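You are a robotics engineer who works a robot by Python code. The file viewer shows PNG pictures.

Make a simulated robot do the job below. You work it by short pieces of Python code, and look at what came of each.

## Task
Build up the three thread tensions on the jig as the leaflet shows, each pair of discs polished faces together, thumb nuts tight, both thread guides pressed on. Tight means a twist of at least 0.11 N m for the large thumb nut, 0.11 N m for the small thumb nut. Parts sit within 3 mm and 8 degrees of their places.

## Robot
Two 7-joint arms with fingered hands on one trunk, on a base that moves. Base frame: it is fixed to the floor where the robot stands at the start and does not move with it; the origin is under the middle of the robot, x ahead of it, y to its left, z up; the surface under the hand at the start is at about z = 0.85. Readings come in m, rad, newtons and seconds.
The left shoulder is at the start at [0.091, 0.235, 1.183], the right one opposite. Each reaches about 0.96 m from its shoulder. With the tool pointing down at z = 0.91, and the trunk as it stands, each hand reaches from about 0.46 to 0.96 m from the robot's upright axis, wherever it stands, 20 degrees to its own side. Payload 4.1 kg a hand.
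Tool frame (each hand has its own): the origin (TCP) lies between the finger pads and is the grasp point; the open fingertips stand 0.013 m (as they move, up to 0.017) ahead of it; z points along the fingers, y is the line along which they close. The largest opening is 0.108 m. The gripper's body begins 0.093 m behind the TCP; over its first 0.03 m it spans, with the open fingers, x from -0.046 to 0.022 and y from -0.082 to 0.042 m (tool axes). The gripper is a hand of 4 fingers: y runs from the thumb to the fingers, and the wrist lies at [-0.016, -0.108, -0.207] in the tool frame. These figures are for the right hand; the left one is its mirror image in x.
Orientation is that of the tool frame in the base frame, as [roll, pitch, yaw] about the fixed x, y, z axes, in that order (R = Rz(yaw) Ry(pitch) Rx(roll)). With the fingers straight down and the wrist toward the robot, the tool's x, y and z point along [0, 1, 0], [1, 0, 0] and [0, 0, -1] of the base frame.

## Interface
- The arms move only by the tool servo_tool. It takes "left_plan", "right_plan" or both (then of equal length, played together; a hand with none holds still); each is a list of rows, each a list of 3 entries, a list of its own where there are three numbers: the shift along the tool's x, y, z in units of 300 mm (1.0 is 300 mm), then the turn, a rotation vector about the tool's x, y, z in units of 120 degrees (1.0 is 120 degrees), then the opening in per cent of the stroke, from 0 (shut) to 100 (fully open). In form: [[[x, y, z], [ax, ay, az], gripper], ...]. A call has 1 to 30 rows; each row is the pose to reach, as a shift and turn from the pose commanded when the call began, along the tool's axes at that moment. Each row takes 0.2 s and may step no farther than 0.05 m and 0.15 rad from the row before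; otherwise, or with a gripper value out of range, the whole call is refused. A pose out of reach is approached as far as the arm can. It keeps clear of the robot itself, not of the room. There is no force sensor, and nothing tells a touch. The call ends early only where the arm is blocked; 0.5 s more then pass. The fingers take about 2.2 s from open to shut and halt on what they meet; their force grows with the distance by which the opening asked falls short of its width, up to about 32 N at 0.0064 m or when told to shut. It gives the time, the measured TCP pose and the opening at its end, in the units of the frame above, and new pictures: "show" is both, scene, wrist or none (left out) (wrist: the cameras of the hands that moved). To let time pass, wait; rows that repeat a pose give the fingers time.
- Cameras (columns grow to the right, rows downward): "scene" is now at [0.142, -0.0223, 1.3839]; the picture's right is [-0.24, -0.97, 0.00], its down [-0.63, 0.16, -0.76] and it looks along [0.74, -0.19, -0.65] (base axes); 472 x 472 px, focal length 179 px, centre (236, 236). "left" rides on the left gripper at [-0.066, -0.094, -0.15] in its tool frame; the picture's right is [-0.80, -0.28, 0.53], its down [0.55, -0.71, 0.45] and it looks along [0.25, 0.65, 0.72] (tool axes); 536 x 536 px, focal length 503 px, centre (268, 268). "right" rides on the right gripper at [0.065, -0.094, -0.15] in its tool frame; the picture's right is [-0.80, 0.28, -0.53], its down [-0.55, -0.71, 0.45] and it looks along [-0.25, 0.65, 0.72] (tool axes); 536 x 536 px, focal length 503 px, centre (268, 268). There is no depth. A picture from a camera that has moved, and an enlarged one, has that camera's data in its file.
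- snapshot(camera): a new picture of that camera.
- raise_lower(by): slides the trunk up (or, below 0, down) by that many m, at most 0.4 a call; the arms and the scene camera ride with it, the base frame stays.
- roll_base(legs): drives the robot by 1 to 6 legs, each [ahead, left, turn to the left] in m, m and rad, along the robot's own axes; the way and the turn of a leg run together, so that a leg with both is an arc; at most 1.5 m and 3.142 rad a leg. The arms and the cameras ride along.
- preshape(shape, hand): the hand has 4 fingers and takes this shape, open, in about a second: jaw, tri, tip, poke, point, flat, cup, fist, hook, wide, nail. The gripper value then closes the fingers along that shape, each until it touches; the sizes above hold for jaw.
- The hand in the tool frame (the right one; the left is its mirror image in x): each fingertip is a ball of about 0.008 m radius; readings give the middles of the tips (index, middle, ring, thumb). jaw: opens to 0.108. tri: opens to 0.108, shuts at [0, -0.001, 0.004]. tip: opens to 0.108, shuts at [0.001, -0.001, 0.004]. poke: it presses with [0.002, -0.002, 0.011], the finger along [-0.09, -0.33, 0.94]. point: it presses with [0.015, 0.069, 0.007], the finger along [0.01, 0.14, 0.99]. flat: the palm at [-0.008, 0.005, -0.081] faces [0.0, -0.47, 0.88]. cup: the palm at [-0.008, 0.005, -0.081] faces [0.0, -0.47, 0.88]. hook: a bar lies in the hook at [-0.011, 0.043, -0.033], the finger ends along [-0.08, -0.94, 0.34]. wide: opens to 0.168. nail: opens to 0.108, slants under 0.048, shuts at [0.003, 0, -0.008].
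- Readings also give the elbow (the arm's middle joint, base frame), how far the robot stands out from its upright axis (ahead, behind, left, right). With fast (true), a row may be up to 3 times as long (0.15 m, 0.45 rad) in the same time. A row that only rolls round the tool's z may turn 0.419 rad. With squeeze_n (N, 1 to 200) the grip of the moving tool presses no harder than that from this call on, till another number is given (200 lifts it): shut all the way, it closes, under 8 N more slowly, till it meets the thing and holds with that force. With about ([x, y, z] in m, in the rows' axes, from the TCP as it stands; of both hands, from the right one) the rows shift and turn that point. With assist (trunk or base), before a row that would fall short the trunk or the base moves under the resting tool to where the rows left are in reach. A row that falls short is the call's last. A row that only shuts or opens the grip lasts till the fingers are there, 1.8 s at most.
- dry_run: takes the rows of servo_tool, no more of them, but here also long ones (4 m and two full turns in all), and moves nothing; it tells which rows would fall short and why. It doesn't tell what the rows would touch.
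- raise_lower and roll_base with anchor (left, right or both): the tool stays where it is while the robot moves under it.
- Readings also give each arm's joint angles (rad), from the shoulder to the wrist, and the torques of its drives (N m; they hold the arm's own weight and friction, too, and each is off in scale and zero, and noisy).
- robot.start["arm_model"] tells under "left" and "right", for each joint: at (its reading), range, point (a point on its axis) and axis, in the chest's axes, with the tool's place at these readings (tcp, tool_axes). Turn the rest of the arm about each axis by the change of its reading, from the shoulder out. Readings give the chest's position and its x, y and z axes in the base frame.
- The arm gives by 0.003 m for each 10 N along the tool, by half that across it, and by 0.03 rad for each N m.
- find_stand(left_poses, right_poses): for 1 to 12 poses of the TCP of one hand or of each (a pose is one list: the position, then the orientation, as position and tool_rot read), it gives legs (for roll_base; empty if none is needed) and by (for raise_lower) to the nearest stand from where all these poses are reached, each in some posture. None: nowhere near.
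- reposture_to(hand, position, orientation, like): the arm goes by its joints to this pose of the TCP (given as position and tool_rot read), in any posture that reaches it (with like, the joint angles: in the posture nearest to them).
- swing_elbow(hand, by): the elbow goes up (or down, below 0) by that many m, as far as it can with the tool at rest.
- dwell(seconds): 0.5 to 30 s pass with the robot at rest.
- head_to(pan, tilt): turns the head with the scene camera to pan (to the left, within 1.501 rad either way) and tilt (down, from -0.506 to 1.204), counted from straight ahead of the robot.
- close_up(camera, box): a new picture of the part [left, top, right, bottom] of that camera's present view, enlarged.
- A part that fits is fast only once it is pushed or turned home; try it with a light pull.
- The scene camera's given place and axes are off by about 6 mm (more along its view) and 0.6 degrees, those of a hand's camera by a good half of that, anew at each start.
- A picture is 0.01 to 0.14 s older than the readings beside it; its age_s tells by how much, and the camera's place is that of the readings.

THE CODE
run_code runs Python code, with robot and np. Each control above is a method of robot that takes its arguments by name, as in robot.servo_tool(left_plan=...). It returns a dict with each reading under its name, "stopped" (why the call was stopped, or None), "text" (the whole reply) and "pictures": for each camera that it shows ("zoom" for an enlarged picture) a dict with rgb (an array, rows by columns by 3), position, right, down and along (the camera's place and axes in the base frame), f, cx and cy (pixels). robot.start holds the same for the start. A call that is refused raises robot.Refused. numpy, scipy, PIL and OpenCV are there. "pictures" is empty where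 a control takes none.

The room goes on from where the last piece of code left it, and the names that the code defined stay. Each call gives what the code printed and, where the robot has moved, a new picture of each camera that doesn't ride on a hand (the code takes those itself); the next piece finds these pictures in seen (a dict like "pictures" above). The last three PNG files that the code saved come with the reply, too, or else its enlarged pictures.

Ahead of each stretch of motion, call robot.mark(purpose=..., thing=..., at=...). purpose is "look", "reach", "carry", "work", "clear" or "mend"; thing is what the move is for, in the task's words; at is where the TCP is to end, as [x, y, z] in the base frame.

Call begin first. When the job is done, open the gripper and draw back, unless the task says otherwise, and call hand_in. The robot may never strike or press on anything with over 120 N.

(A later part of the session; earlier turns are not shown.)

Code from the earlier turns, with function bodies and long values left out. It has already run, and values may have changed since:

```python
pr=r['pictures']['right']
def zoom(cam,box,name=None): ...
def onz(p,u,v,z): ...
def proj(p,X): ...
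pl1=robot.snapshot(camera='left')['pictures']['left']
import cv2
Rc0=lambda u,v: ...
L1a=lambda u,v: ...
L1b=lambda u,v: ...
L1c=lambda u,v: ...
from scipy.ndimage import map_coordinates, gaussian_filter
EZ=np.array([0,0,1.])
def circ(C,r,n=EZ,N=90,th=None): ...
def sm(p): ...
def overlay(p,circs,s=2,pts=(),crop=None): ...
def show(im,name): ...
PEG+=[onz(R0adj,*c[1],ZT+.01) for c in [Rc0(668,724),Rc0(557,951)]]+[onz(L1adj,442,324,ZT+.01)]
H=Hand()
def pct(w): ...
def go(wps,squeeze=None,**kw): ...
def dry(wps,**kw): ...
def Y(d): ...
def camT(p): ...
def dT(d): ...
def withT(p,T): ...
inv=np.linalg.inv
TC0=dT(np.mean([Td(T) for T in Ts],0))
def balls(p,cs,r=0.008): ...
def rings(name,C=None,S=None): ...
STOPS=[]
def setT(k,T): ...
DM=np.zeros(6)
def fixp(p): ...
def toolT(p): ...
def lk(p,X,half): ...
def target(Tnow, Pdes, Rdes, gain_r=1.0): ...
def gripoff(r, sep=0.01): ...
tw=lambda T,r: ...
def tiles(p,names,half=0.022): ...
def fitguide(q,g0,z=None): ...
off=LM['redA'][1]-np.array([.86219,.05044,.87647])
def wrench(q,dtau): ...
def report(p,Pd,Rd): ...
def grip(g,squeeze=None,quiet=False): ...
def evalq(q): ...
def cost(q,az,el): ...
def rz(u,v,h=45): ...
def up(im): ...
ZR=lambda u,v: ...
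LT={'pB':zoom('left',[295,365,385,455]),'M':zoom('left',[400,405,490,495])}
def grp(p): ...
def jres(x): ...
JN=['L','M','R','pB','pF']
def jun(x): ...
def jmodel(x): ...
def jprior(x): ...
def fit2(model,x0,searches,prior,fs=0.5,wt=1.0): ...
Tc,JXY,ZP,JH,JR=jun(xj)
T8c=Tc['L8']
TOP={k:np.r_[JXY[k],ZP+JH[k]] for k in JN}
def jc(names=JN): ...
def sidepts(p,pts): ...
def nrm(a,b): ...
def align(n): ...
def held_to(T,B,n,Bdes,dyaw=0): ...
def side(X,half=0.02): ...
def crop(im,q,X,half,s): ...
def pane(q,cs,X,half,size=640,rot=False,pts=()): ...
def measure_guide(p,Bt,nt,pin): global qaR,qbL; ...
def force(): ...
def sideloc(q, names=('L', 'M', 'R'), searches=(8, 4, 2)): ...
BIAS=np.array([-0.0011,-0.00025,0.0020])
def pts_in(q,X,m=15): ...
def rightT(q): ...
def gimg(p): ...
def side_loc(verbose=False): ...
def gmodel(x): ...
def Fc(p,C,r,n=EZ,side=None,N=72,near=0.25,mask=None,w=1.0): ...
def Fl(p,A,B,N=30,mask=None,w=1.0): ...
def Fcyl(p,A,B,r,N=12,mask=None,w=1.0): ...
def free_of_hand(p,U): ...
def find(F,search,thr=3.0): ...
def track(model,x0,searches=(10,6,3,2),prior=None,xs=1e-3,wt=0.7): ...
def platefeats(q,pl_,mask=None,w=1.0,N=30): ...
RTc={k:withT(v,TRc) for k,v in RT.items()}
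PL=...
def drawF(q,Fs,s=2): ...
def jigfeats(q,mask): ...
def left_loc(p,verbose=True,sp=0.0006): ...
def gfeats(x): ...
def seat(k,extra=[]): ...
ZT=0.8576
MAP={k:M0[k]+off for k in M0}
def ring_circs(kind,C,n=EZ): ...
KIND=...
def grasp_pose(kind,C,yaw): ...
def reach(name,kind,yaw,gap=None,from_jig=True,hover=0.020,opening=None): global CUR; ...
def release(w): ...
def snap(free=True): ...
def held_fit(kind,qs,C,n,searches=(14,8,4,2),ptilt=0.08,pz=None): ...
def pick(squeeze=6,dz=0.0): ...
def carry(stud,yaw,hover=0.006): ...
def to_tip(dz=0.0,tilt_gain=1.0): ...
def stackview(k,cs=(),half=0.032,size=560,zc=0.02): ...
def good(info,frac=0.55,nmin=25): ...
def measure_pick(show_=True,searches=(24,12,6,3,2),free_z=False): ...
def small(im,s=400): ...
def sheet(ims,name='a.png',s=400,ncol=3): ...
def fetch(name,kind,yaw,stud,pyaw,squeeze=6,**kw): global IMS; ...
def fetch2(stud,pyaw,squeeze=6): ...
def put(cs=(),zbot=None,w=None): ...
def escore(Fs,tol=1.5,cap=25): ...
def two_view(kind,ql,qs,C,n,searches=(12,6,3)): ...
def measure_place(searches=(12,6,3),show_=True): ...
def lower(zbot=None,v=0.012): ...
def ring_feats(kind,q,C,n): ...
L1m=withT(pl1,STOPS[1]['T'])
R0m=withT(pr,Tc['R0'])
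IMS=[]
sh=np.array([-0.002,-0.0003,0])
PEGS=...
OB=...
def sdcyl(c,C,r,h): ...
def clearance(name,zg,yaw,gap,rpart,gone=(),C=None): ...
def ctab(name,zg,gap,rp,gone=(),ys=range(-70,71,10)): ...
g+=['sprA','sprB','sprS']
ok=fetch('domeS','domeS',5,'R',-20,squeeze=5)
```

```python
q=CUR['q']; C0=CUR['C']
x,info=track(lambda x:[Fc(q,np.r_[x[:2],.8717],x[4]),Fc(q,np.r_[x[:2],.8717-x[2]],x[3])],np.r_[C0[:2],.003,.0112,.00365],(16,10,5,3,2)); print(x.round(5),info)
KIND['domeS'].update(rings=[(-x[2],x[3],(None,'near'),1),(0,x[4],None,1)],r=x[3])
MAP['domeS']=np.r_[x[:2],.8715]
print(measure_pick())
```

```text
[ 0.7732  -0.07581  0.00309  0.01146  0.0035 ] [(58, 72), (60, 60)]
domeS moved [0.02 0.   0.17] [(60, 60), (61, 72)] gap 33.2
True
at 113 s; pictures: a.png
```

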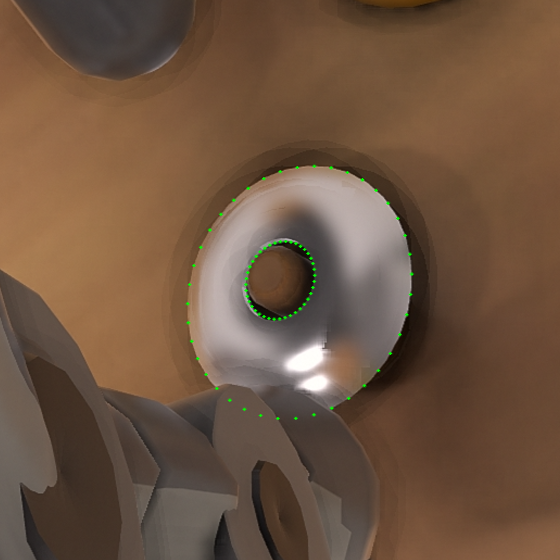

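```python
KIND['domeS'].update(rings=[(-.0034,.01146,(None,'near'),1),(0,.0036,None,.7)])
measure_pick(False); IMS=[CUR['img']]
ok=fetch2('R',-20,5); sheet(IMS,ncol=4)
```

```text
domeS moved [ 0.01 -0.01  0.51] [(60, 60), (41, 68)] gap 33.2
t 114.5 rows 4 cmd [ 0.7748 -0.0761  0.8718] err mm [-1.4  0.1  0.7] mrad [ 2.  3. -5.] w 0.0319 tips [[-0.5, 24.0, 3.6], [8.5, -4.5, -50.9], [26.9, -7.8, -59.5], [2.2, -24.2, 2.5]]
t 116.0 rows 1 cmd [ 0.7748 -0.0761  0.8718] err mm [-1.4  0.2  1. ] mrad [ 2.  3. -4.] w 0.0197 tips [[-0.2, 16.6, 4.3], [9.0, -3.7, -56.7], [26.7, -7.5, -64.8], [0.6, -16.1, 3.1]]
held in tool [1.5 1.1 2.3] tilt [-0.2  0.6] [(42, 50), (32, 72)]
t 119.1 rows 13 cmd [ 0.6248 -0.333   0.9319] err mm [-0.9  0.4  2.1] mrad [ 1.  5. -2.] w 0.0191 tips [[-0.2, 16.6, 4.3], [9.1, -2.7, -61.2], [26.8, -5.2, -69.4], [0.6, -16.1, 3.1]]
tool-cmd-bias [-0.4  0.5  0.1] slip [-0.5 -1.  -1.5] B-top [-1.65  0.34  7.6 ] tilt [1.1 0.5] [(35, 45), (38, 72), (16, 24), (33, 70)]
at 119 s; pictures: scene, a.png
```

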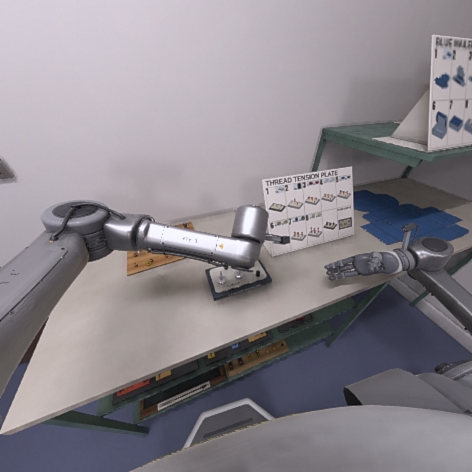

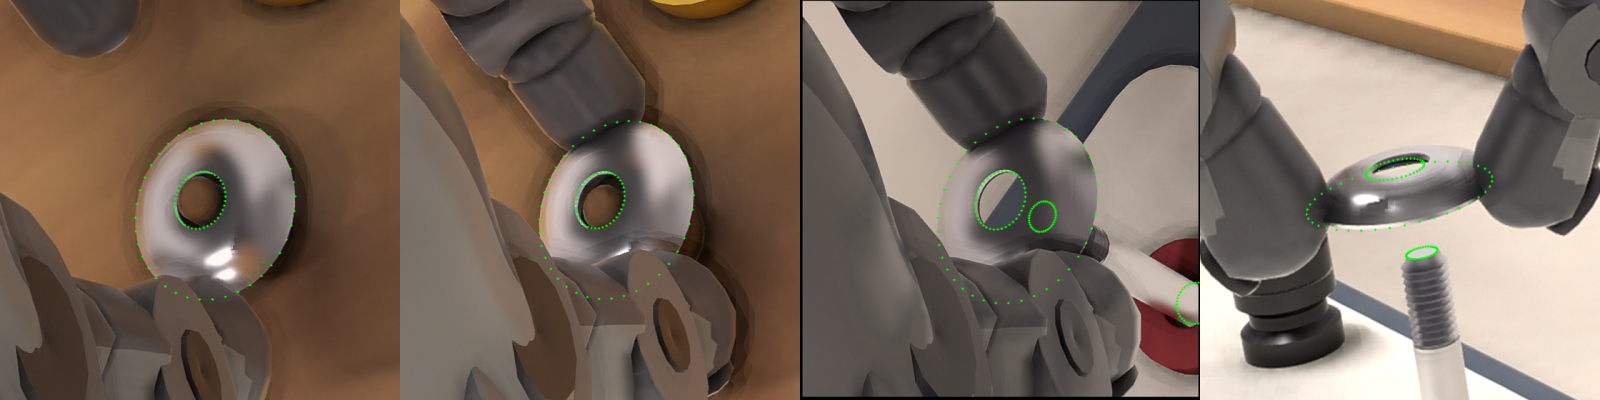

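```python
IMS=[]; ok=put(ring_circs('domeS',np.r_[JXY['R'],ZP+.0074])); sheet(IMS,'b.png',s=400)
KIND['blueL']=dict(r=.016,grip=-.0008,bot=-.0038,top=.003,rings=[(0,.0159,None,1),(-.003,.00365,(None,'skip'),.5)],thing='large upper disc')
KIND['blueS']=dict(r=.0115,grip=-.0008,bot=-.0038,top=.003,rings=[(0,.0114,None,1),(-.003,.00365,(None,'skip'),.5)],thing='small upper disc')
Pd=grasp_pose('blueL',MAP['blueA'],-55)
print(dry([(np.r_[H.P[:2],.96],H.R,40),(np.r_[Pd[:2],.945],Y(-55),40),(Pd-BIAS,Y(-55),40)]))
```

```text
t 121.2 rows 8 cmd [ 0.6264 -0.3334  0.8895] err mm [-0.7 -0.2  2.7] mrad [-4.  2. -1.] w 0.0184 tips [[-0.4, 16.3, 4.0], [9.1, -2.7, -61.2], [26.8, -5.2, -69.4], [0.6, -16.1, 3.1]]
down: slip [ 0.1 -0.3  0.2] tilt [-1.6 -0.9] C over plate 13.6 [(34, 41), (31, 50)]
t 122.7 rows 1 cmd [ 0.6264 -0.3334  0.8895] err mm [-0.5 -0.1  2.6] mrad [-3.  4. -1.] w 0.0308 tips [[-0.1, 23.4, 3.7], [9.1, -3.1, -53.7], [27.3, -7.7, -61.0], [1.4, -24.4, 2.5]]
every row is in reach
left fingertips at the last pose, as now bent (base frame): [[0.92, 0.101, 0.871], [0.913, 0.127, 0.929], [0.925, 0.142, 0.936], [0.894, 0.14, 0.872]]
at 123 s; pictures: scene, b.png
```

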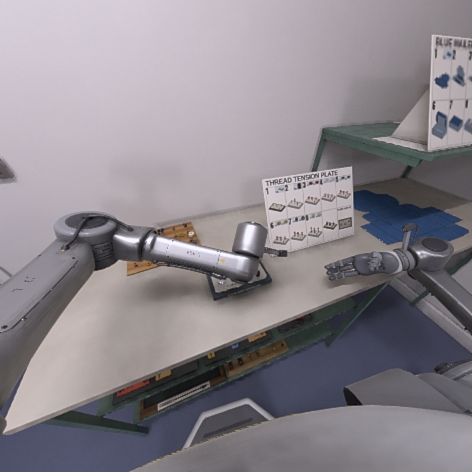

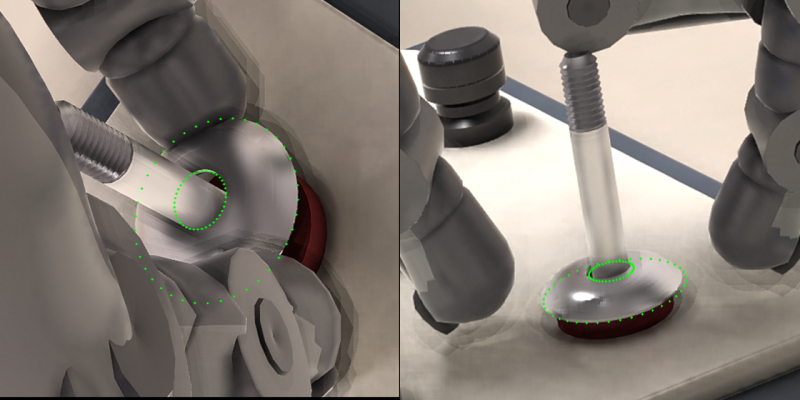

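```python
r=reach('blueA','blueL',-55); print(measure_pick(False))
p=CUR['p']; NV={'A1':lk(p,MAP['nutA']-EZ*.006,.024),'S1':lk(p,MAP['nutS']+[.006,0,0],.024),'p1':p}
print(proj(p,MAP['nutA']),proj(p,MAP['nutS']))
sheet([CUR['img'],np.asarray(NV['A1']['rgb']),np.asarray(NV['S1']['rgb'])],s=536)
```

```text
t 126.6 rows 17 cmd [0.9083 0.1189 0.8933] err mm [-1.2  0.4  1.7] mrad [2. 1. 1.] w 0.0418 tips [[0.4, 28.9, 3.3], [9.8, -4.2, -51.1], [27.1, -6.7, -60.0], [2.3, -29.2, 2.8]]
blueA moved [ 0.85  1.78 -0.7 ] [(32, 58), (12, 24)] gap 43.1
False
[386.26353332 383.38134318] [281.43514032 275.69946711]
at 127 s; pictures: scene, a.png
```

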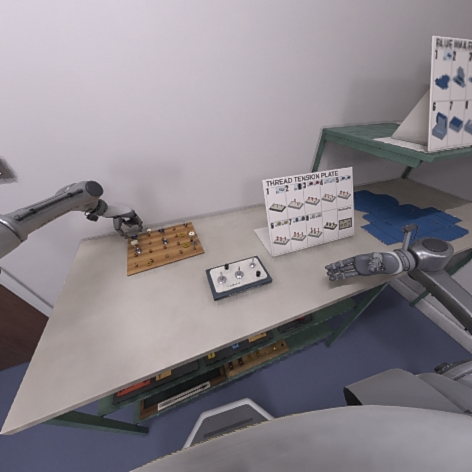

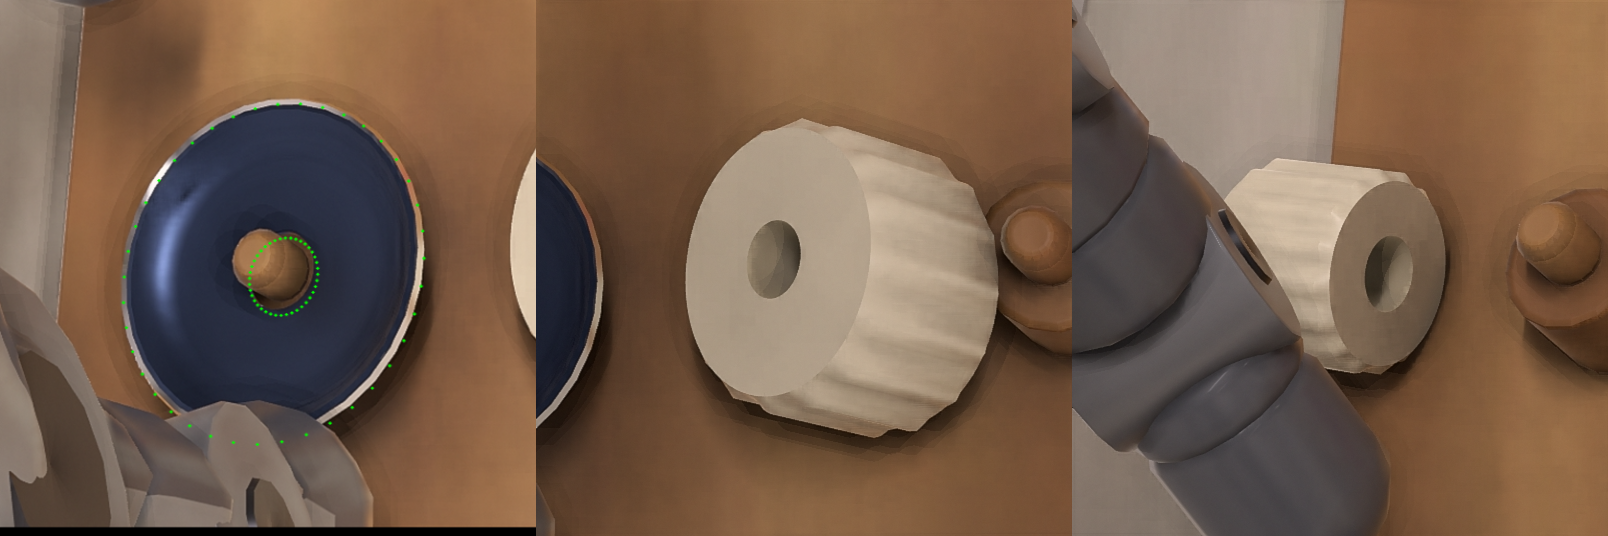

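```python
def bluepic(q):
    if '_blue' not in q:
        a=np.asarray(q['rgb']).astype(np.float32); s=a.sum(2)+20; b=np.clip((a[...,2]-a[...,0])/s-0.04,0,0.07)/0.07*150
        q['_blue']=gaussian_filter(np.repeat(b[...,None],3,2),(1,1,0))
    return dict(q,_sm=q['_blue'])
def ring_feats(kind,q,C,n):
    d=q['position']-C; steep=d[2]/np.linalg.norm(d)>0.55; out=[]
    for rg in KIND[kind]['rings']:
        dz,r,side,w=rg[:4]
        if isinstance(side,tuple): side=side[0] if steep else side[1]
        if side=='skip': continue
        out.append(Fc(bluepic(q) if len(rg)>4 else q,C+n*dz,r,n,side,w=w))
    return out
def ring_circs(kind,C,n=EZ): return [(C+n*rg[0],rg[1],n) for rg in KIND[kind]['rings']]
q=CUR['q']; C0=CUR['C']; qb=bluepic(q)
x,info=track(lambda x:[Fc(qb,np.r_[x[:2],.8715],x[2])],np.r_[C0[:2],.0153],(20,10,5,3,2)); print(x.round(5),info)
Cb=np.r_[x[:2],.8715]; rb=x[2]
y,info=track(lambda y:[Fc(q,Cb-EZ*y[0],y[1],side='near'),Fc(q,Cb-EZ*y[2],.00365,side='near')],np.r_[.0003,.016,.003],(4,3,2)); print(y.round(5),info)
show(np.hstack([pane(q,[(Cb,rb),(Cb-EZ*y[0],y[1]),(Cb-EZ*y[2],.00365)],Cb,.02,640),cv2.resize(qb['_sm'].astype(np.uint8),(640,640))]),'a.png')
```

```text
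[0.90779 0.12067 0.01521] [(58, 62)]
[0.00022 0.01593 0.00255] [(24, 24), (30, 30)]
at 127 s; pictures: a.png
```

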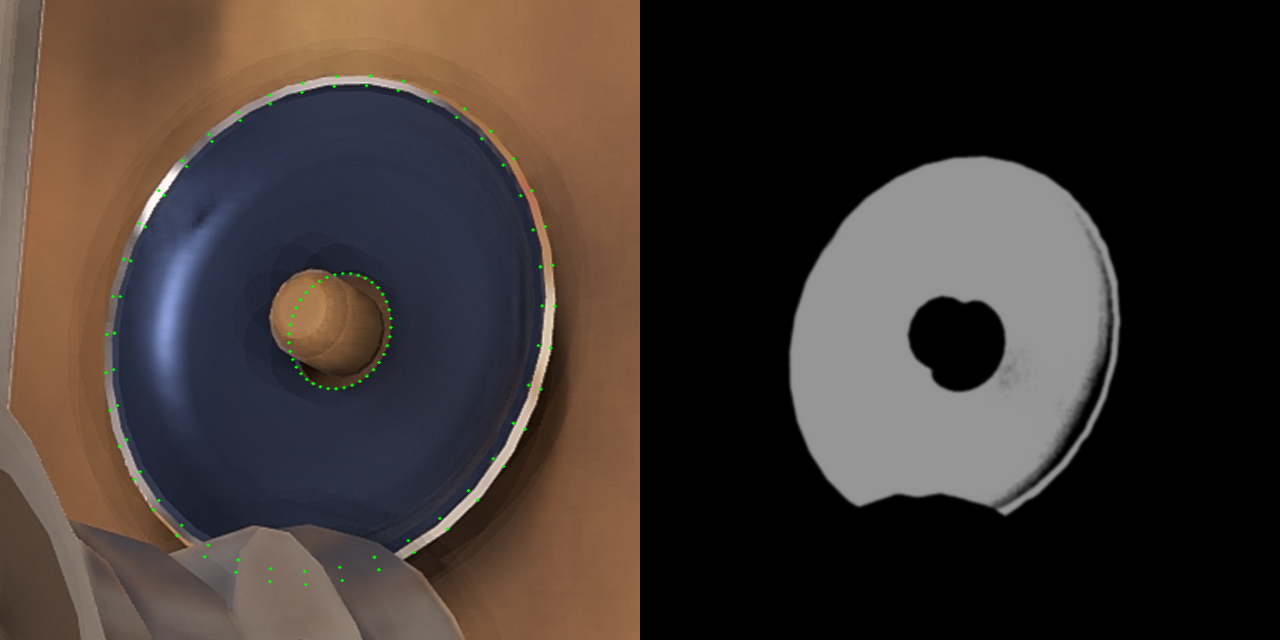

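```python
KIND['blueL'].update(grip=-.0012,bot=-.0036,rings=[(0,.01521,None,1,'b'),(-.00022,.01593,'near',.5),(-.00255,.00365,('near','skip'),.5)])
KIND['blueS'].update(grip=-.0012,bot=-.0036,rings=[(0,.01075,None,1,'b'),(-.00022,.01145,'near',.5),(-.00255,.00365,('near','skip'),.5)])
MAP['blueA']=Cb.copy(); print(measure_pick(False,searches=(4,3,2))); IMS=[CUR['img']]
ok=fetch2('L',-20,5); sheet(IMS,ncol=4)
```

```text
blueA moved [ 0.02  0.   -0.03] [(60, 62), (24, 25), (30, 30)] gap 43.1
True
t 127.7 rows 4 cmd [0.909  0.1203 0.8731] err mm [-1.4  1.1  0.3] mrad [4. 3. 1.] w 0.0418 tips [[0.4, 28.9, 3.3], [9.8, -4.2, -51.1], [27.1, -6.7, -60.0], [2.3, -29.2, 2.8]]
t 129.2 rows 1 cmd [0.909  0.1203 0.8731] err mm [-1.4  1.3  0.4] mrad [4. 3. 1.] w 0.0242 tips [[-0.8, 20.2, 4.9], [9.2, -3.7, -55.2], [27.7, -7.0, -63.6], [1.1, -21.3, 2.8]]
held in tool [0.  0.3 3.6] tilt [ 0.6 -0.6] [(39, 42), (20, 22), (30, 31)]
t 133.5 rows 16 cmd [ 0.5888 -0.212   0.933 ] err mm [-0.4  0.5  2.4] mrad [-3. -2. -2.] w 0.0245 tips [[-0.8, 20.2, 4.9], [8.2, -3.1, -60.8], [27.2, -5.4, -69.9], [1.1, -21.3, 2.8]]
tool-cmd-bias [ 0.8 -0.5  1.4] slip [-0.2 -0.5 -0.7] B-top [ 0.19 -0.49  8.12] tilt [1.6 0. ] [(37, 42), (18, 20), (29, 31), (23, 24), (27, 28)]
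at 134 s; pictures: scene, a.png
```

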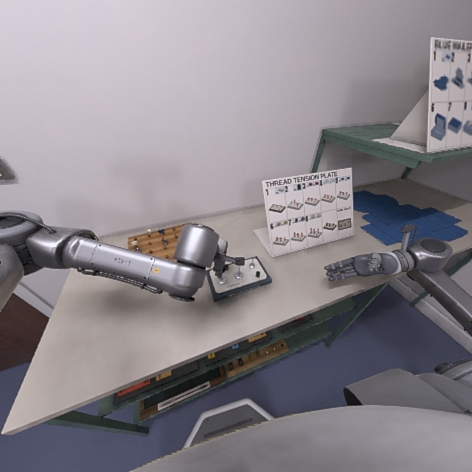

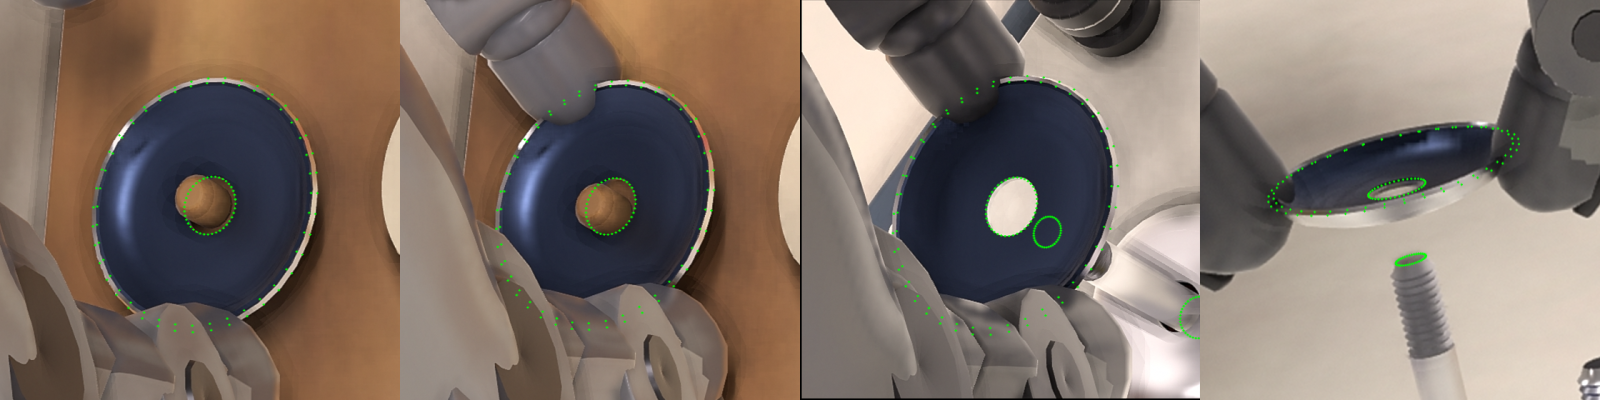

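```python
IMS=[]; ok=put(ring_circs('blueL',np.r_[JXY['L'],ZP+.0112]),zbot=0.0090); sheet(IMS,'b.png',s=480)
if ok:
    ok=fetch('blueB','blueL',-25,'M',-20,squeeze=5); sheet(IMS,ncol=4)
```

```text
t 135.6 rows 8 cmd [ 0.5885 -0.2115  0.8892] err mm [0.  2.8 0.1] mrad [ 1. -0. -2.] w 0.0245 tips [[-0.8, 20.2, 4.9], [8.2, -3.1, -60.8], [27.2, -5.4, -69.9], [1.1, -21.3, 2.8]]
down: slip [0.2 0.4 0.7] tilt [ 0.1 -0.4] C over plate 10.3 [(35, 37), (21, 22), (23, 25)]
t 137.2 rows 1 cmd [ 0.5885 -0.2115  0.8892] err mm [0.1 2.8 0.5] mrad [ 1. -0. -2.] w 0.0421 tips [[0.4, 28.1, 4.3], [8.7, -3.9, -51.2], [27.1, -8.0, -59.9], [2.0, -27.7, 3.1]]
t 140.6 rows 14 cmd [0.9286 0.0081 0.8929] err mm [-0.7  1.9  2.3] mrad [-1.  1.  4.] w 0.0437 tips [[-0.1, 28.6, 2.8], [8.7, -3.9, -51.2], [27.1, -8.0, -59.9], [2.8, -28.8, 3.1]]
blueB moved [ 0.8   0.69 -0.57] [(64, 65), (25, 25), (30, 30)] gap 42.4
t 142.0 rows 4 cmd [0.9293 0.0084 0.8723] err mm [-0.1  0.7  0.9] mrad [-1.  1.  4.] w 0.0437 tips [[-0.1, 28.6, 2.8], [8.7, -3.9, -51.2], [27.1, -8.0, -59.9], [2.8, -28.8, 3.1]]
t 144.3 rows 1 cmd [0.9293 0.0084 0.8723] err mm [-0.6  0.8  1.2] mrad [-2. -1.  7.] w 0.0267 tips [[-1.0, 21.3, 3.9], [8.8, -3.3, -60.2], [26.3, -6.1, -68.4], [1.0, -21.9, 3.6]]
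held in tool [0.  0.3 3.1] tilt [-1.4 -0.3] [(40, 42), (20, 21), (30, 31)]
t 148.0 rows 16 cmd [ 0.5957 -0.2733  0.9325] err mm [-1.8 -2.3  1.8] mrad [ 4.  2. -5.] w 0.0271 tips [[-1.0, 21.3, 3.9], [9.3, -2.8, -60.8], [26.8, -6.1, -68.2], [1.0, -21.9, 3.6]]
tool-cmd-bias [-0.6 -0.9 -0.2] slip [-0.7 -0.5 -1.1] B-top [-1.31 -1.43  6.97] tilt [-0.2  0.4] [(34, 42), (17, 21), (27, 30), (25, 27), (25, 29)]
at 148 s; pictures: scene, b.png, a.png
```

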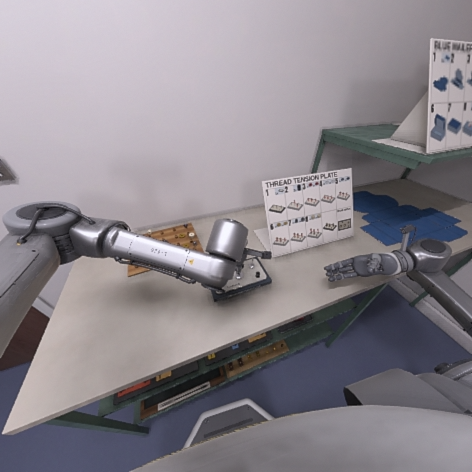

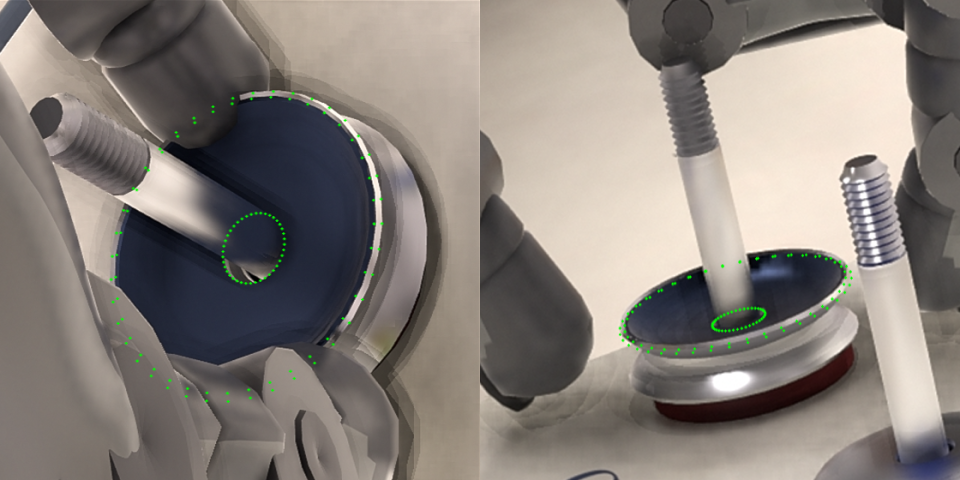

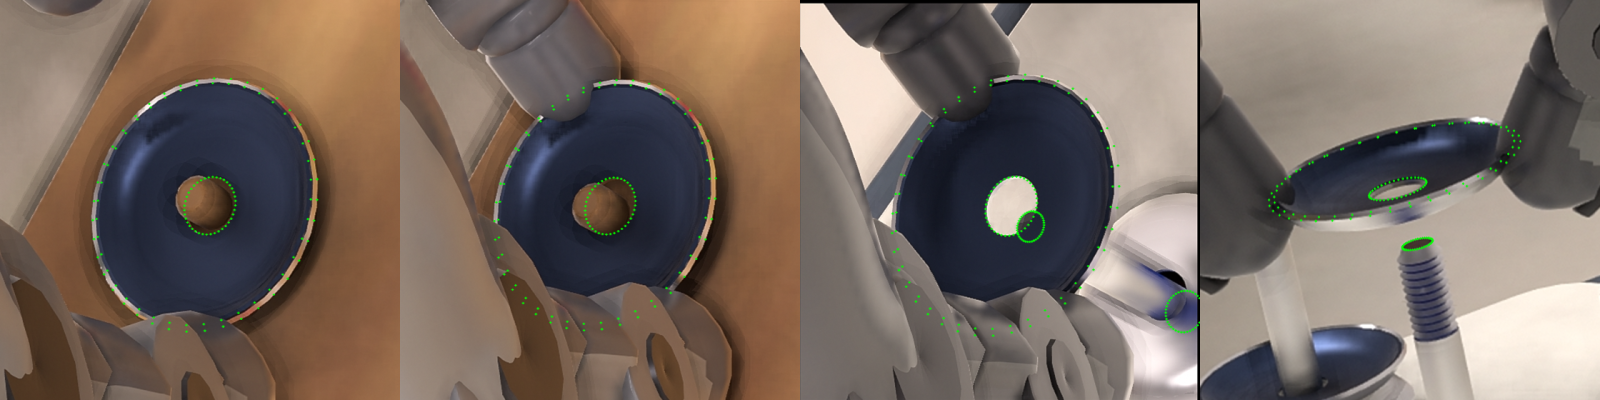

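```python
p=CUR['p']; q=lk(p,(TOP['M']+np.r_[JXY['M'],ZP+.02])/2,0.03)
cs=jc(['M'])+[(TOP['M']-EZ*.0015,.003),(TOP['M']-EZ*.012,.003),(np.r_[JXY['M'],ZP+.0076],.003),(np.r_[JXY['M'],ZP+.0076],.00365)]
show(overlay(q,cs,2),'a.png'); left_loc(snap())
print(CUR['B']-TOP['M'])
```

```text
left loc [-0.6 -0.2  0.1  1.9  2.1  1. ] [(23, 24), (22, 23), (2, 2), (0, 16), (5, 6), (24, 24), (0, 5)]
[-0.00131448 -0.00143281  0.00696671]
at 148 s; pictures: a.png
```

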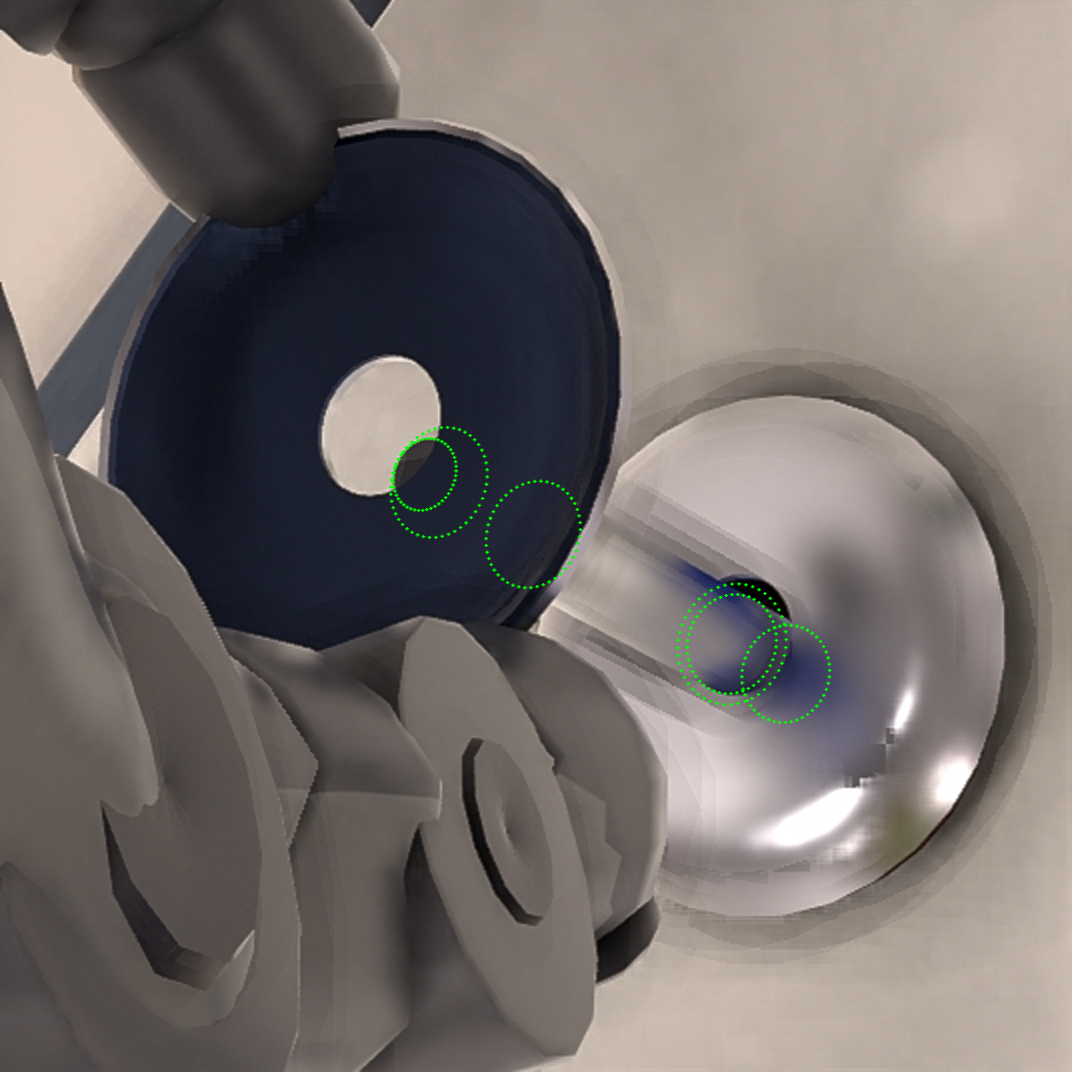

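```python
IMS=[]; ok=put(ring_circs('blueL',np.r_[JXY['M'],ZP+.0112]),zbot=0.0095); sheet(IMS,'b.png',s=400)
if ok:
    ok=fetch('blueS','blueS',-20,'R',-20,squeeze=5); sheet(IMS,ncol=4)
```

```text
t 150.8 rows 8 cmd [ 0.597  -0.2719  0.8904] err mm [-0.5  0.8  1.7] mrad [-3.  0.  3.] w 0.0274 tips [[-1.0, 21.3, 3.9], [9.3, -2.8, -60.8], [26.8, -6.1, -68.2], [1.0, -21.9, 3.6]]
down: slip [0.2 0.6 1.2] tilt [-0.3 -0.4] C over plate 12.2 [(35, 39), (20, 22), (26, 27)]
t 152.3 rows 1 cmd [ 0.597  -0.2719  0.8904] err mm [-0.1  1.1  1.8] mrad [-3.  0.  3.] w 0.0401 tips [[0.2, 27.6, 3.6], [9.0, -4.8, -50.9], [27.4, -8.2, -61.3], [2.3, -27.8, 2.7]]
t 155.9 rows 13 cmd [ 0.9491 -0.1013  0.8929] err mm [-0.2  0.5  2.6] mrad [-1. -1.  2.] w 0.034 tips [[-1.0, 23.5, 4.6], [9.0, -4.8, -50.9], [26.5, -7.5, -59.8], [2.2, -25.5, 2.8]]
blueS moved [ 0.73  0.86 -0.55] [(58, 61), (23, 23), (29, 30)] gap 34.0
t 157.3 rows 4 cmd [ 0.9496 -0.1006  0.8724] err mm [-0.7 -0.4  0.7] mrad [-1.  1.  2.] w 0.034 tips [[-1.0, 23.5, 4.6], [9.0, -4.8, -50.9], [26.5, -7.5, -59.8], [2.2, -25.5, 2.8]]
t 158.6 rows 1 cmd [ 0.9496 -0.1006  0.8724] err mm [-0.5 -0.5  0.8] mrad [-1. -1.  2.] w 0.0196 tips [[-1.1, 17.2, 3.0], [8.9, -4.3, -52.9], [26.8, -7.5, -63.0], [0.1, -16.4, 2.8]]
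held in tool [0.3 0.7 3.4] tilt [0. 0.] [(41, 48), (18, 20), (30, 31)]
t 162.1 rows 15 cmd [ 0.6256 -0.3321  0.9327] err mm [0.6 0.6 3.6] mrad [-1. -1.  2.] w 0.0202 tips [[-1.1, 17.2, 3.0], [9.2, -2.5, -60.2], [27.0, -6.2, -68.8], [0.1, -16.4, 2.8]]
tool-cmd-bias [-0.1  0.7  0.4] slip [-1.9 -1.9 -3.8] B-top [-2.65 -0.51 10.23] tilt [1.5 2.1] [(29, 36), (16, 19), (28, 30), (12, 26), (17, 23)]
CHECK held
at 162 s; pictures: scene, b.png, a.png
```

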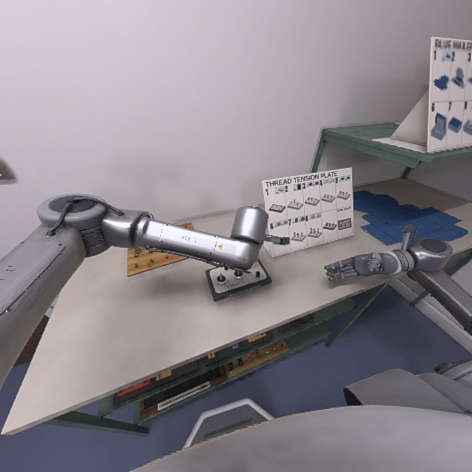

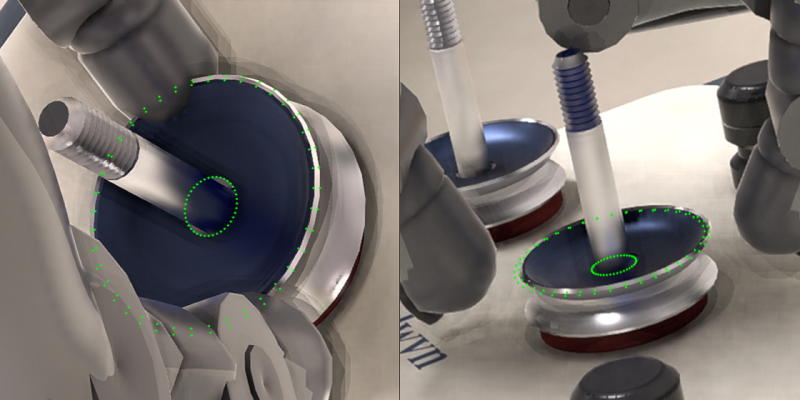

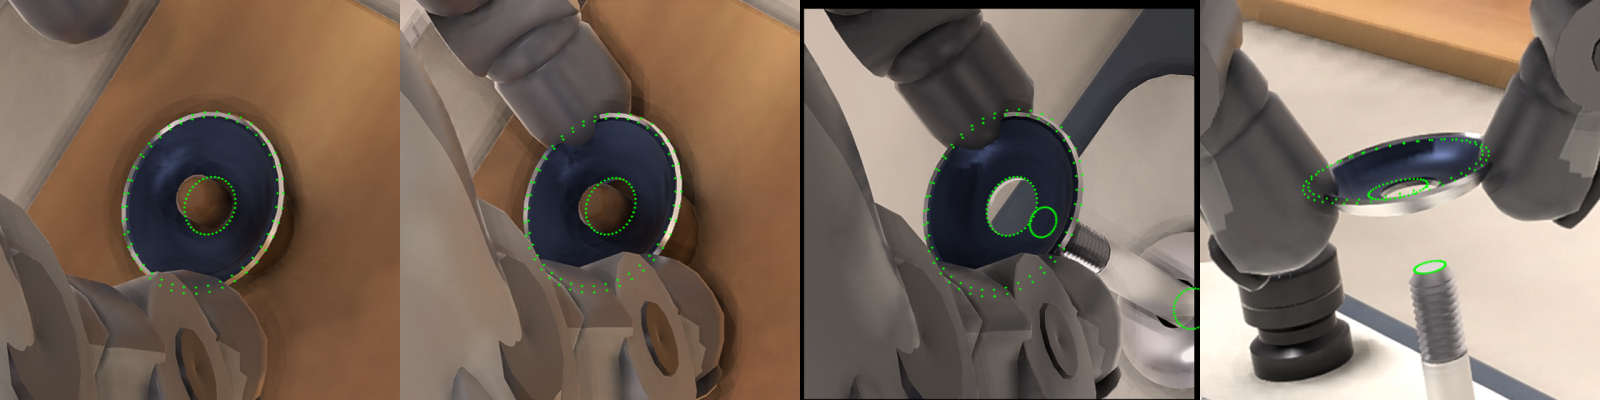

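```python
KIND['blueS'].update(rings=[(0,.01075,(None,'skip'),1,'b'),(-.00022,.01145,('near','skip'),.5),(0.0001,.01135,('skip','far'),1),(-.00255,.00365,('near','far'),.7)])
CUR['Ct']=np.array([.0003,.0007,.0034])-np.array([.7,.8,1.4])/1000
measure_place(); cs=ring_circs('blueS',CUR['C'],CUR['n'])+jc(['R'])
show(np.hstack([pane(CUR['ql'],cs,CUR['C'],.018,700),pane(CUR['qs'],cs,CUR['C']-EZ*.004,.018,700,rot=True)]),'a.png')
```

```text
tool-cmd-bias [-0.1  0.7  0.4] slip [-0.7 -0.5 -1.4] B-top [-1.9  -0.23  9.15] tilt [1.5 0.9] [(32, 44), (17, 18), (31, 31), (11, 16), (13, 27)]
at 162 s; pictures: a.png
```

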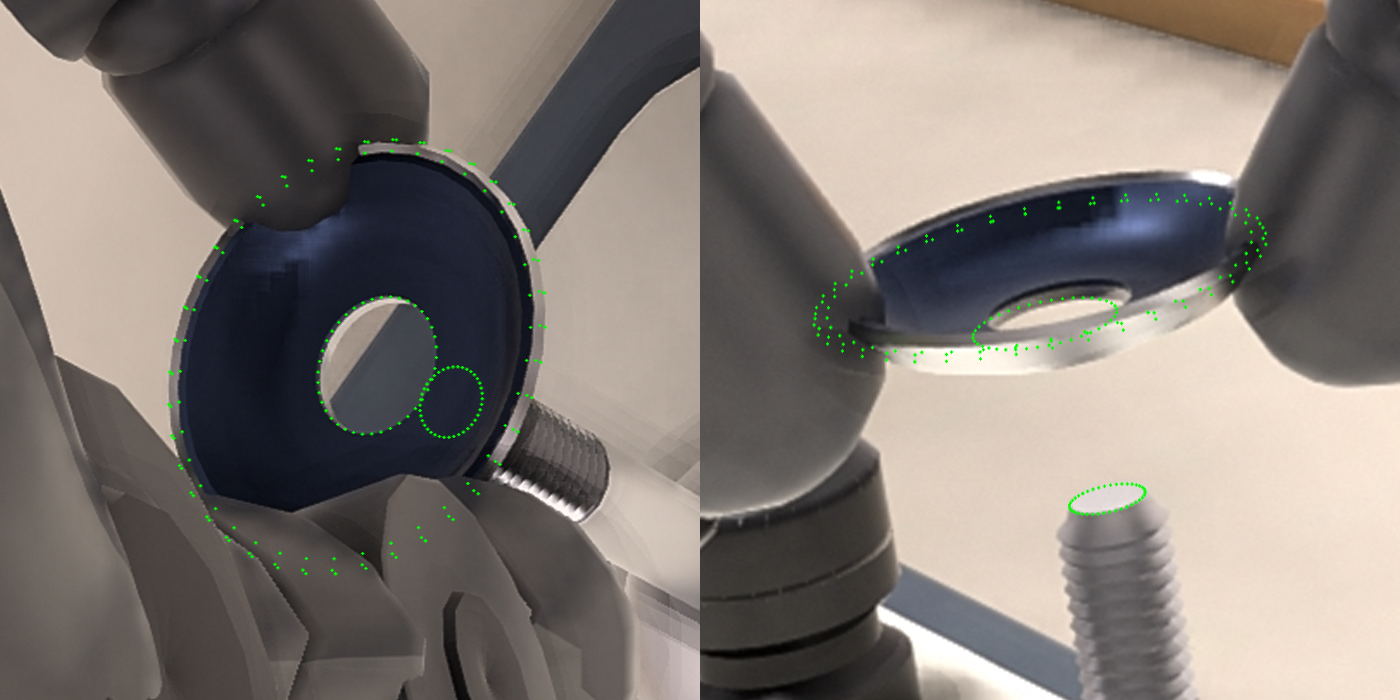

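```python
x,info=track(lambda x:[Fc(RTc[k],TOP[k]-EZ*x[0],x[1],side='near',N=48) for k in ('L','M','R')]+[Fc(withT(LT['M'],T8c),TOP['M']-EZ*x[0],x[1],side='near',N=48)],[.012,.003],(8,4,2),prior=lambda y:(y[1:]-.003)/.0001); print(x,info); HT=x[0]
def outside_part(C,r,n):
    def m(q,U):
        poly=proj(q,circ(C,r,n,24)).astype(np.float32)
        return np.array([cv2.pointPolygonTest(poly,(float(a),float(b)),False)<0 for a,b in U])
    return m
def joint(kind,stud,p,C,n,extra_side=None,verbose=False):
    g=KIND[kind]; T0=toolT(p); M=TC0@dT(DM); qs_=[]
    for k in JN:
        if k==stud or k[0]=='p': continue
        u=proj(p,TOP[k][None]); 
        if ((u>6)&(u<530)).all() and free_of_hand(p,u)[0]: qs_.append((k,lk(p,TOP[k]-EZ*.006,0.015)))
    qt=lk(p,TOP[stud]-EZ*.016,0.018)
    wide=[zoom('left',b) for b in ([268,268,536,536],[268,20,536,288],[20,268,288,536])]
    ql=lk(p,C,0.024); TS=side_loc(); qs=withT(side(C,0.025),TS); sm(qt); bluepic(ql); bluepic(qs)
    C,n,info=held_fit(kind,[ql],C,n,(12,6,3)); Ct=(inv(T0)@np.r_[C,1])[:3]; nt=T0[:3,:3].T@n
    om=outside_part(C+n*g.get('wide',0),g['r']+.0012,n)
    def jf(Tn):
        out=[]
        for k,q in qs_:
            q=withT(q,Tn); out+=[Fc(q,TOP[k],JR[0],N=24,mask=free_of_hand),Fc(q,TOP[k]-EZ*HT,.003,side='near',N=24,mask=free_of_hand)]
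        q=withT(qt,Tn)
        out+=[Fc(q,TOP[stud]-EZ*HT,.003,side='near',N=36,mask=om)]+Fcyl(q,TOP[stud]-EZ*(HT+.001),TOP[stud]-EZ*g.get('shaft',.03),.003,14,mask=om)
        return out+[F for q in wide for F in platefeats(withT(q,Tn),PL,free_of_hand,0.5,24)]
    sg=np.array([.0006]*3+[.002]*3)
    y,info0=track(lambda y:jf(T0@dT(y)@M),np.zeros(6),(12,6,3),prior=lambda y:y/sg)
    T=T0@dT(y); C=(T@np.r_[Ct,1])[:3]; n=T[:3,:3]@nt
    d=(T@M)[:3,3]-C; d/=np.linalg.norm(d); e=np.cross(qs['along'],d); e/=np.linalg.norm(e)
    s,t,u=max((escore(ring_feats(kind,qs,C+d*t+e*u,n)),t,u) for t in np.arange(-.004,.0051,.00025) for u in np.arange(-.00125,.0013,.00025))
    y[:3]+=T0[:3,:3].T@(e*u); C=C+d*t+e*u; n0=n[:2]/n[2]
    def model(x):
        Tn=T0@dT(x[:6])@M; nn=nrm(*x[9:11])
        return ring_feats(kind,withT(ql,Tn),x[6:9],nn)+ring_feats(kind,qs,x[6:9],nn)+jf(Tn)
    x,info=track(model,np.r_[y,C,n0],(5,3,2),prior=lambda x:np.r_[x[:6]/sg,(x[9:]-n0)/.06],xs=np.array([1e-3]*9+[.05]*2))
    if verbose: print('scan t,u',round(t*1000,1),round(u*1000,1),info0)
    T=T0@dT(x[:6]); return T,x[6:9],nrm(*x[9:11]),withT(ql,T@M),qs,info
def measure_place(show_=True,verbose=True):
    kind,stud=CUR['kind'],CUR['stud']; g=KIND[kind]
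    p=snap(); T=toolT(p); C=(T@np.r_[CUR['Ct'],1])[:3]; n=T[:3,:3]@CUR['nt']
    T,C,n,ql,qs,info=joint(kind,stud,p,C,n,verbose=verbose)
    Ct=(inv(T)@np.r_[C,1])[:3]; B=C+n*g['bot']
    print('tool-cmd-bias',((T[:3,3]-H.P-BIAS)*1000).round(1),'slip',((Ct-CUR['Ct'])*1000).round(1),'B-top',((B-TOP[stud])*1000).round(2),'tilt',np.degrees(n[:2]).round(1),info)
    CUR.update(Ct=Ct,nt=T[:3,:3].T@n,T=T,C=C,n=n,B=B,ql=ql,qs=qs,p=withT(p,camT(ql)),info=info)
    cs=ring_circs(kind,C,n)+[(TOP[stud],JR[0]),(TOP[stud]-EZ*HT,.003)]
    CUR['img']=np.hstack([pane(ql,cs,C,0.024,560),pane(qs,cs,C-EZ*.004,0.022,560,rot=True)])
    if show_: show(CUR['img'],'a.png')
measure_place()
```

```text
[0.01186707 0.00295416] [(20, 20), (20, 20), (20, 20), (20, 20)]
scan t,u 2.3 0.5 [(13, 13), (1, 9), (11, 12), (0, 24), (2, 3)]
tool-cmd-bias [0.  0.2 1.8] slip [0.4 0.6 1. ] B-top [-1.04 -0.51  9.54] tilt [1.  0.7] [(34, 46), (18, 18), (30, 30), (22, 24), (30, 30), (13, 13), (1, 9), (11, 12), (0, 4), (10, 11), (0, 3)]
at 162 s; pictures: a.png
```

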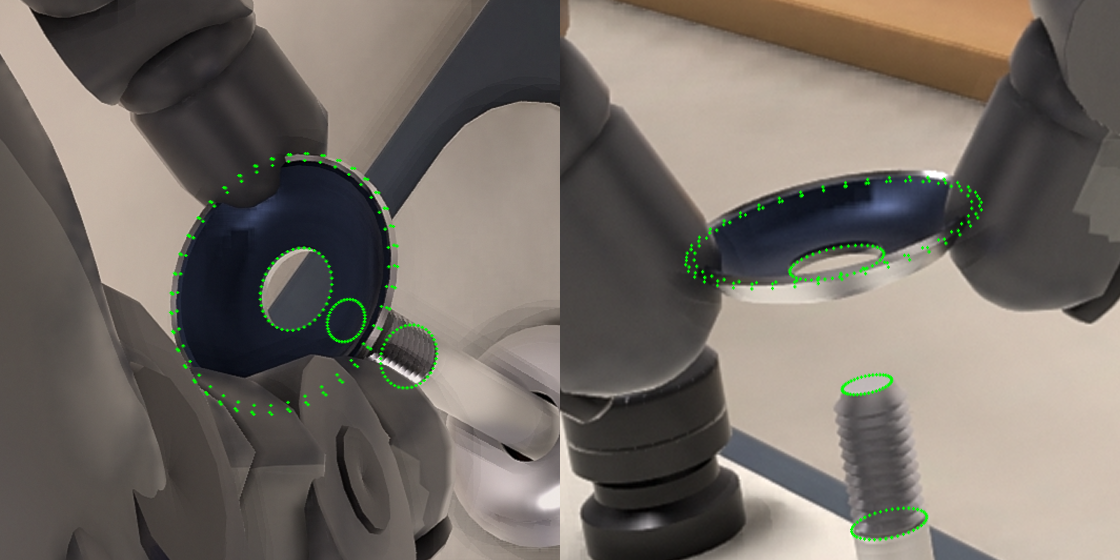

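```python
def platefeats(q,pl_,mask=None,w=1.0,N=30):
    c=np.r_[pl_[:2],ZP]; a=pl_[2]; ex=np.array([np.cos(a),np.sin(a),0]); ey=np.array([-np.sin(a),np.cos(a),0]); hx,hy,t=pl_[3:6]; out=[]
    for nn,h,tt,l in ((ex,hx,ey,hy),(-ex,hx,ey,hy),(ey,hy,ex,hx),(-ey,hy,ex,hx)):
        m=c+nn*h; F=Fl(q,m-tt*(l-.014),m+tt*(l-.014),N,mask,w)
        if (q['position']-m)@nn>-0.005: F['keep'][:]=False
        out.append(F)
    return out
IMS=[]; ok=put(ring_circs('blueS',np.r_[JXY['R'],ZP+.0114]),zbot=0.0092); sheet(IMS,'b.png',s=400)
if ok:
    robot.mark(purpose='clear',thing='small upper disc',at=[0.70,-0.27,0.97])
    r=go([(np.r_[H.P[:2],0.965],H.R,H.g),(np.array([0.70,-0.27,0.968]),Y(-12),H.g)],v=0.04,blend=0.025)
    KIND['yelL']=dict(r=.014,grip=-.003,bot=-.005,rings=[(0,.01395,None,.7),(0,.00366,None,1),(-.005,.01395,'near',1)],thing='large yellow washer')
    KIND['yelS']=dict(r=.0095,grip=-.003,bot=-.005,rings=[(0,.00947,None,.7),(0,.00366,None,1),(-.005,.00947,'near',1)],thing='small yellow washer')
    robot.mark(purpose='reach',thing='large yellow washer',at=MAP['yelA'].round(4).tolist())
    r=robot.preshape(shape='nail',hand='left'); H.g=100; print(r['left_fingertips'],r['left_grip_width'])
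    CUR=dict(name='yelA',kind='yelL',yaw=0)
    P=np.r_[MAP['yelA'][:2],ZT+0.034]-BIAS
    r=go([(np.r_[P[:2],0.945],Y(0),pct(.04)),(P,Y(0),pct(.038))],v=0.04,blend=0.03)
    measure_pick(False); T=CUR['T']
    qs=side(T[:3,3]-EZ*.005,0.05); show(np.hstack([CUR['img'],pane(qs,balls(qs,tw(T,r)),T[:3,3]-EZ*.005,.05,560,rot=True)]),'a.png')
```

```text
t 164.1 rows 8 cmd [ 0.6266 -0.3316  0.8879] err mm [-1.5  0.8  1.8] mrad [-2. -1.  3.] w 0.0201 tips [[-1.1, 17.2, 3.0], [9.2, -2.5, -60.2], [27.0, -6.2, -68.8], [-0.5, -15.9, 3.2]]
down: slip [0.5 0.8 1.1] tilt [-0.  -0.4] C over plate 9.9 [(37, 38), (17, 20), (28, 31)]
t 165.6 rows 1 cmd [ 0.6266 -0.3316  0.8879] err mm [-1.6  0.9  1.8] mrad [-2. -1.  3.] w 0.0314 tips [[-1.2, 22.9, 3.8], [9.0, -4.0, -55.5], [26.8, -8.1, -61.3], [1.0, -23.3, 2.9]]
t 167.5 rows 7 cmd [ 0.7   -0.27   0.968] err mm [0.5 0.4 1.6] mrad [-3.  5.  2.] w 0.0322 tips [[0.0, 23.9, 3.9], [10.0, -4.1, -50.3], [26.9, -8.5, -59.7], [1.0, -23.3, 2.9]]
[[0.0012, 0.0617, 0.0038], [0.01, -0.0041, -0.0503], [0.0269, -0.0085, -0.0597], [0.0067, -0.0603, 0.002]] 0.104
t 170.9 rows 10 cmd [ 0.8866 -0.0812  0.8896] err mm [-1.5 -0.1  0.4] mrad [-1.  5.  4.] w 0.0413 tips [[-1.3, 25.7, -7.8], [10.0, -4.1, -50.3], [26.9, -8.5, -59.7], [0.5, -30.3, -8.9]]
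yelA moved [ 1.75  1.38 -0.68] [(20, 36), (72, 72), (25, 30)] gap 41.0
at 171 s; pictures: scene, b.png, a.png
```

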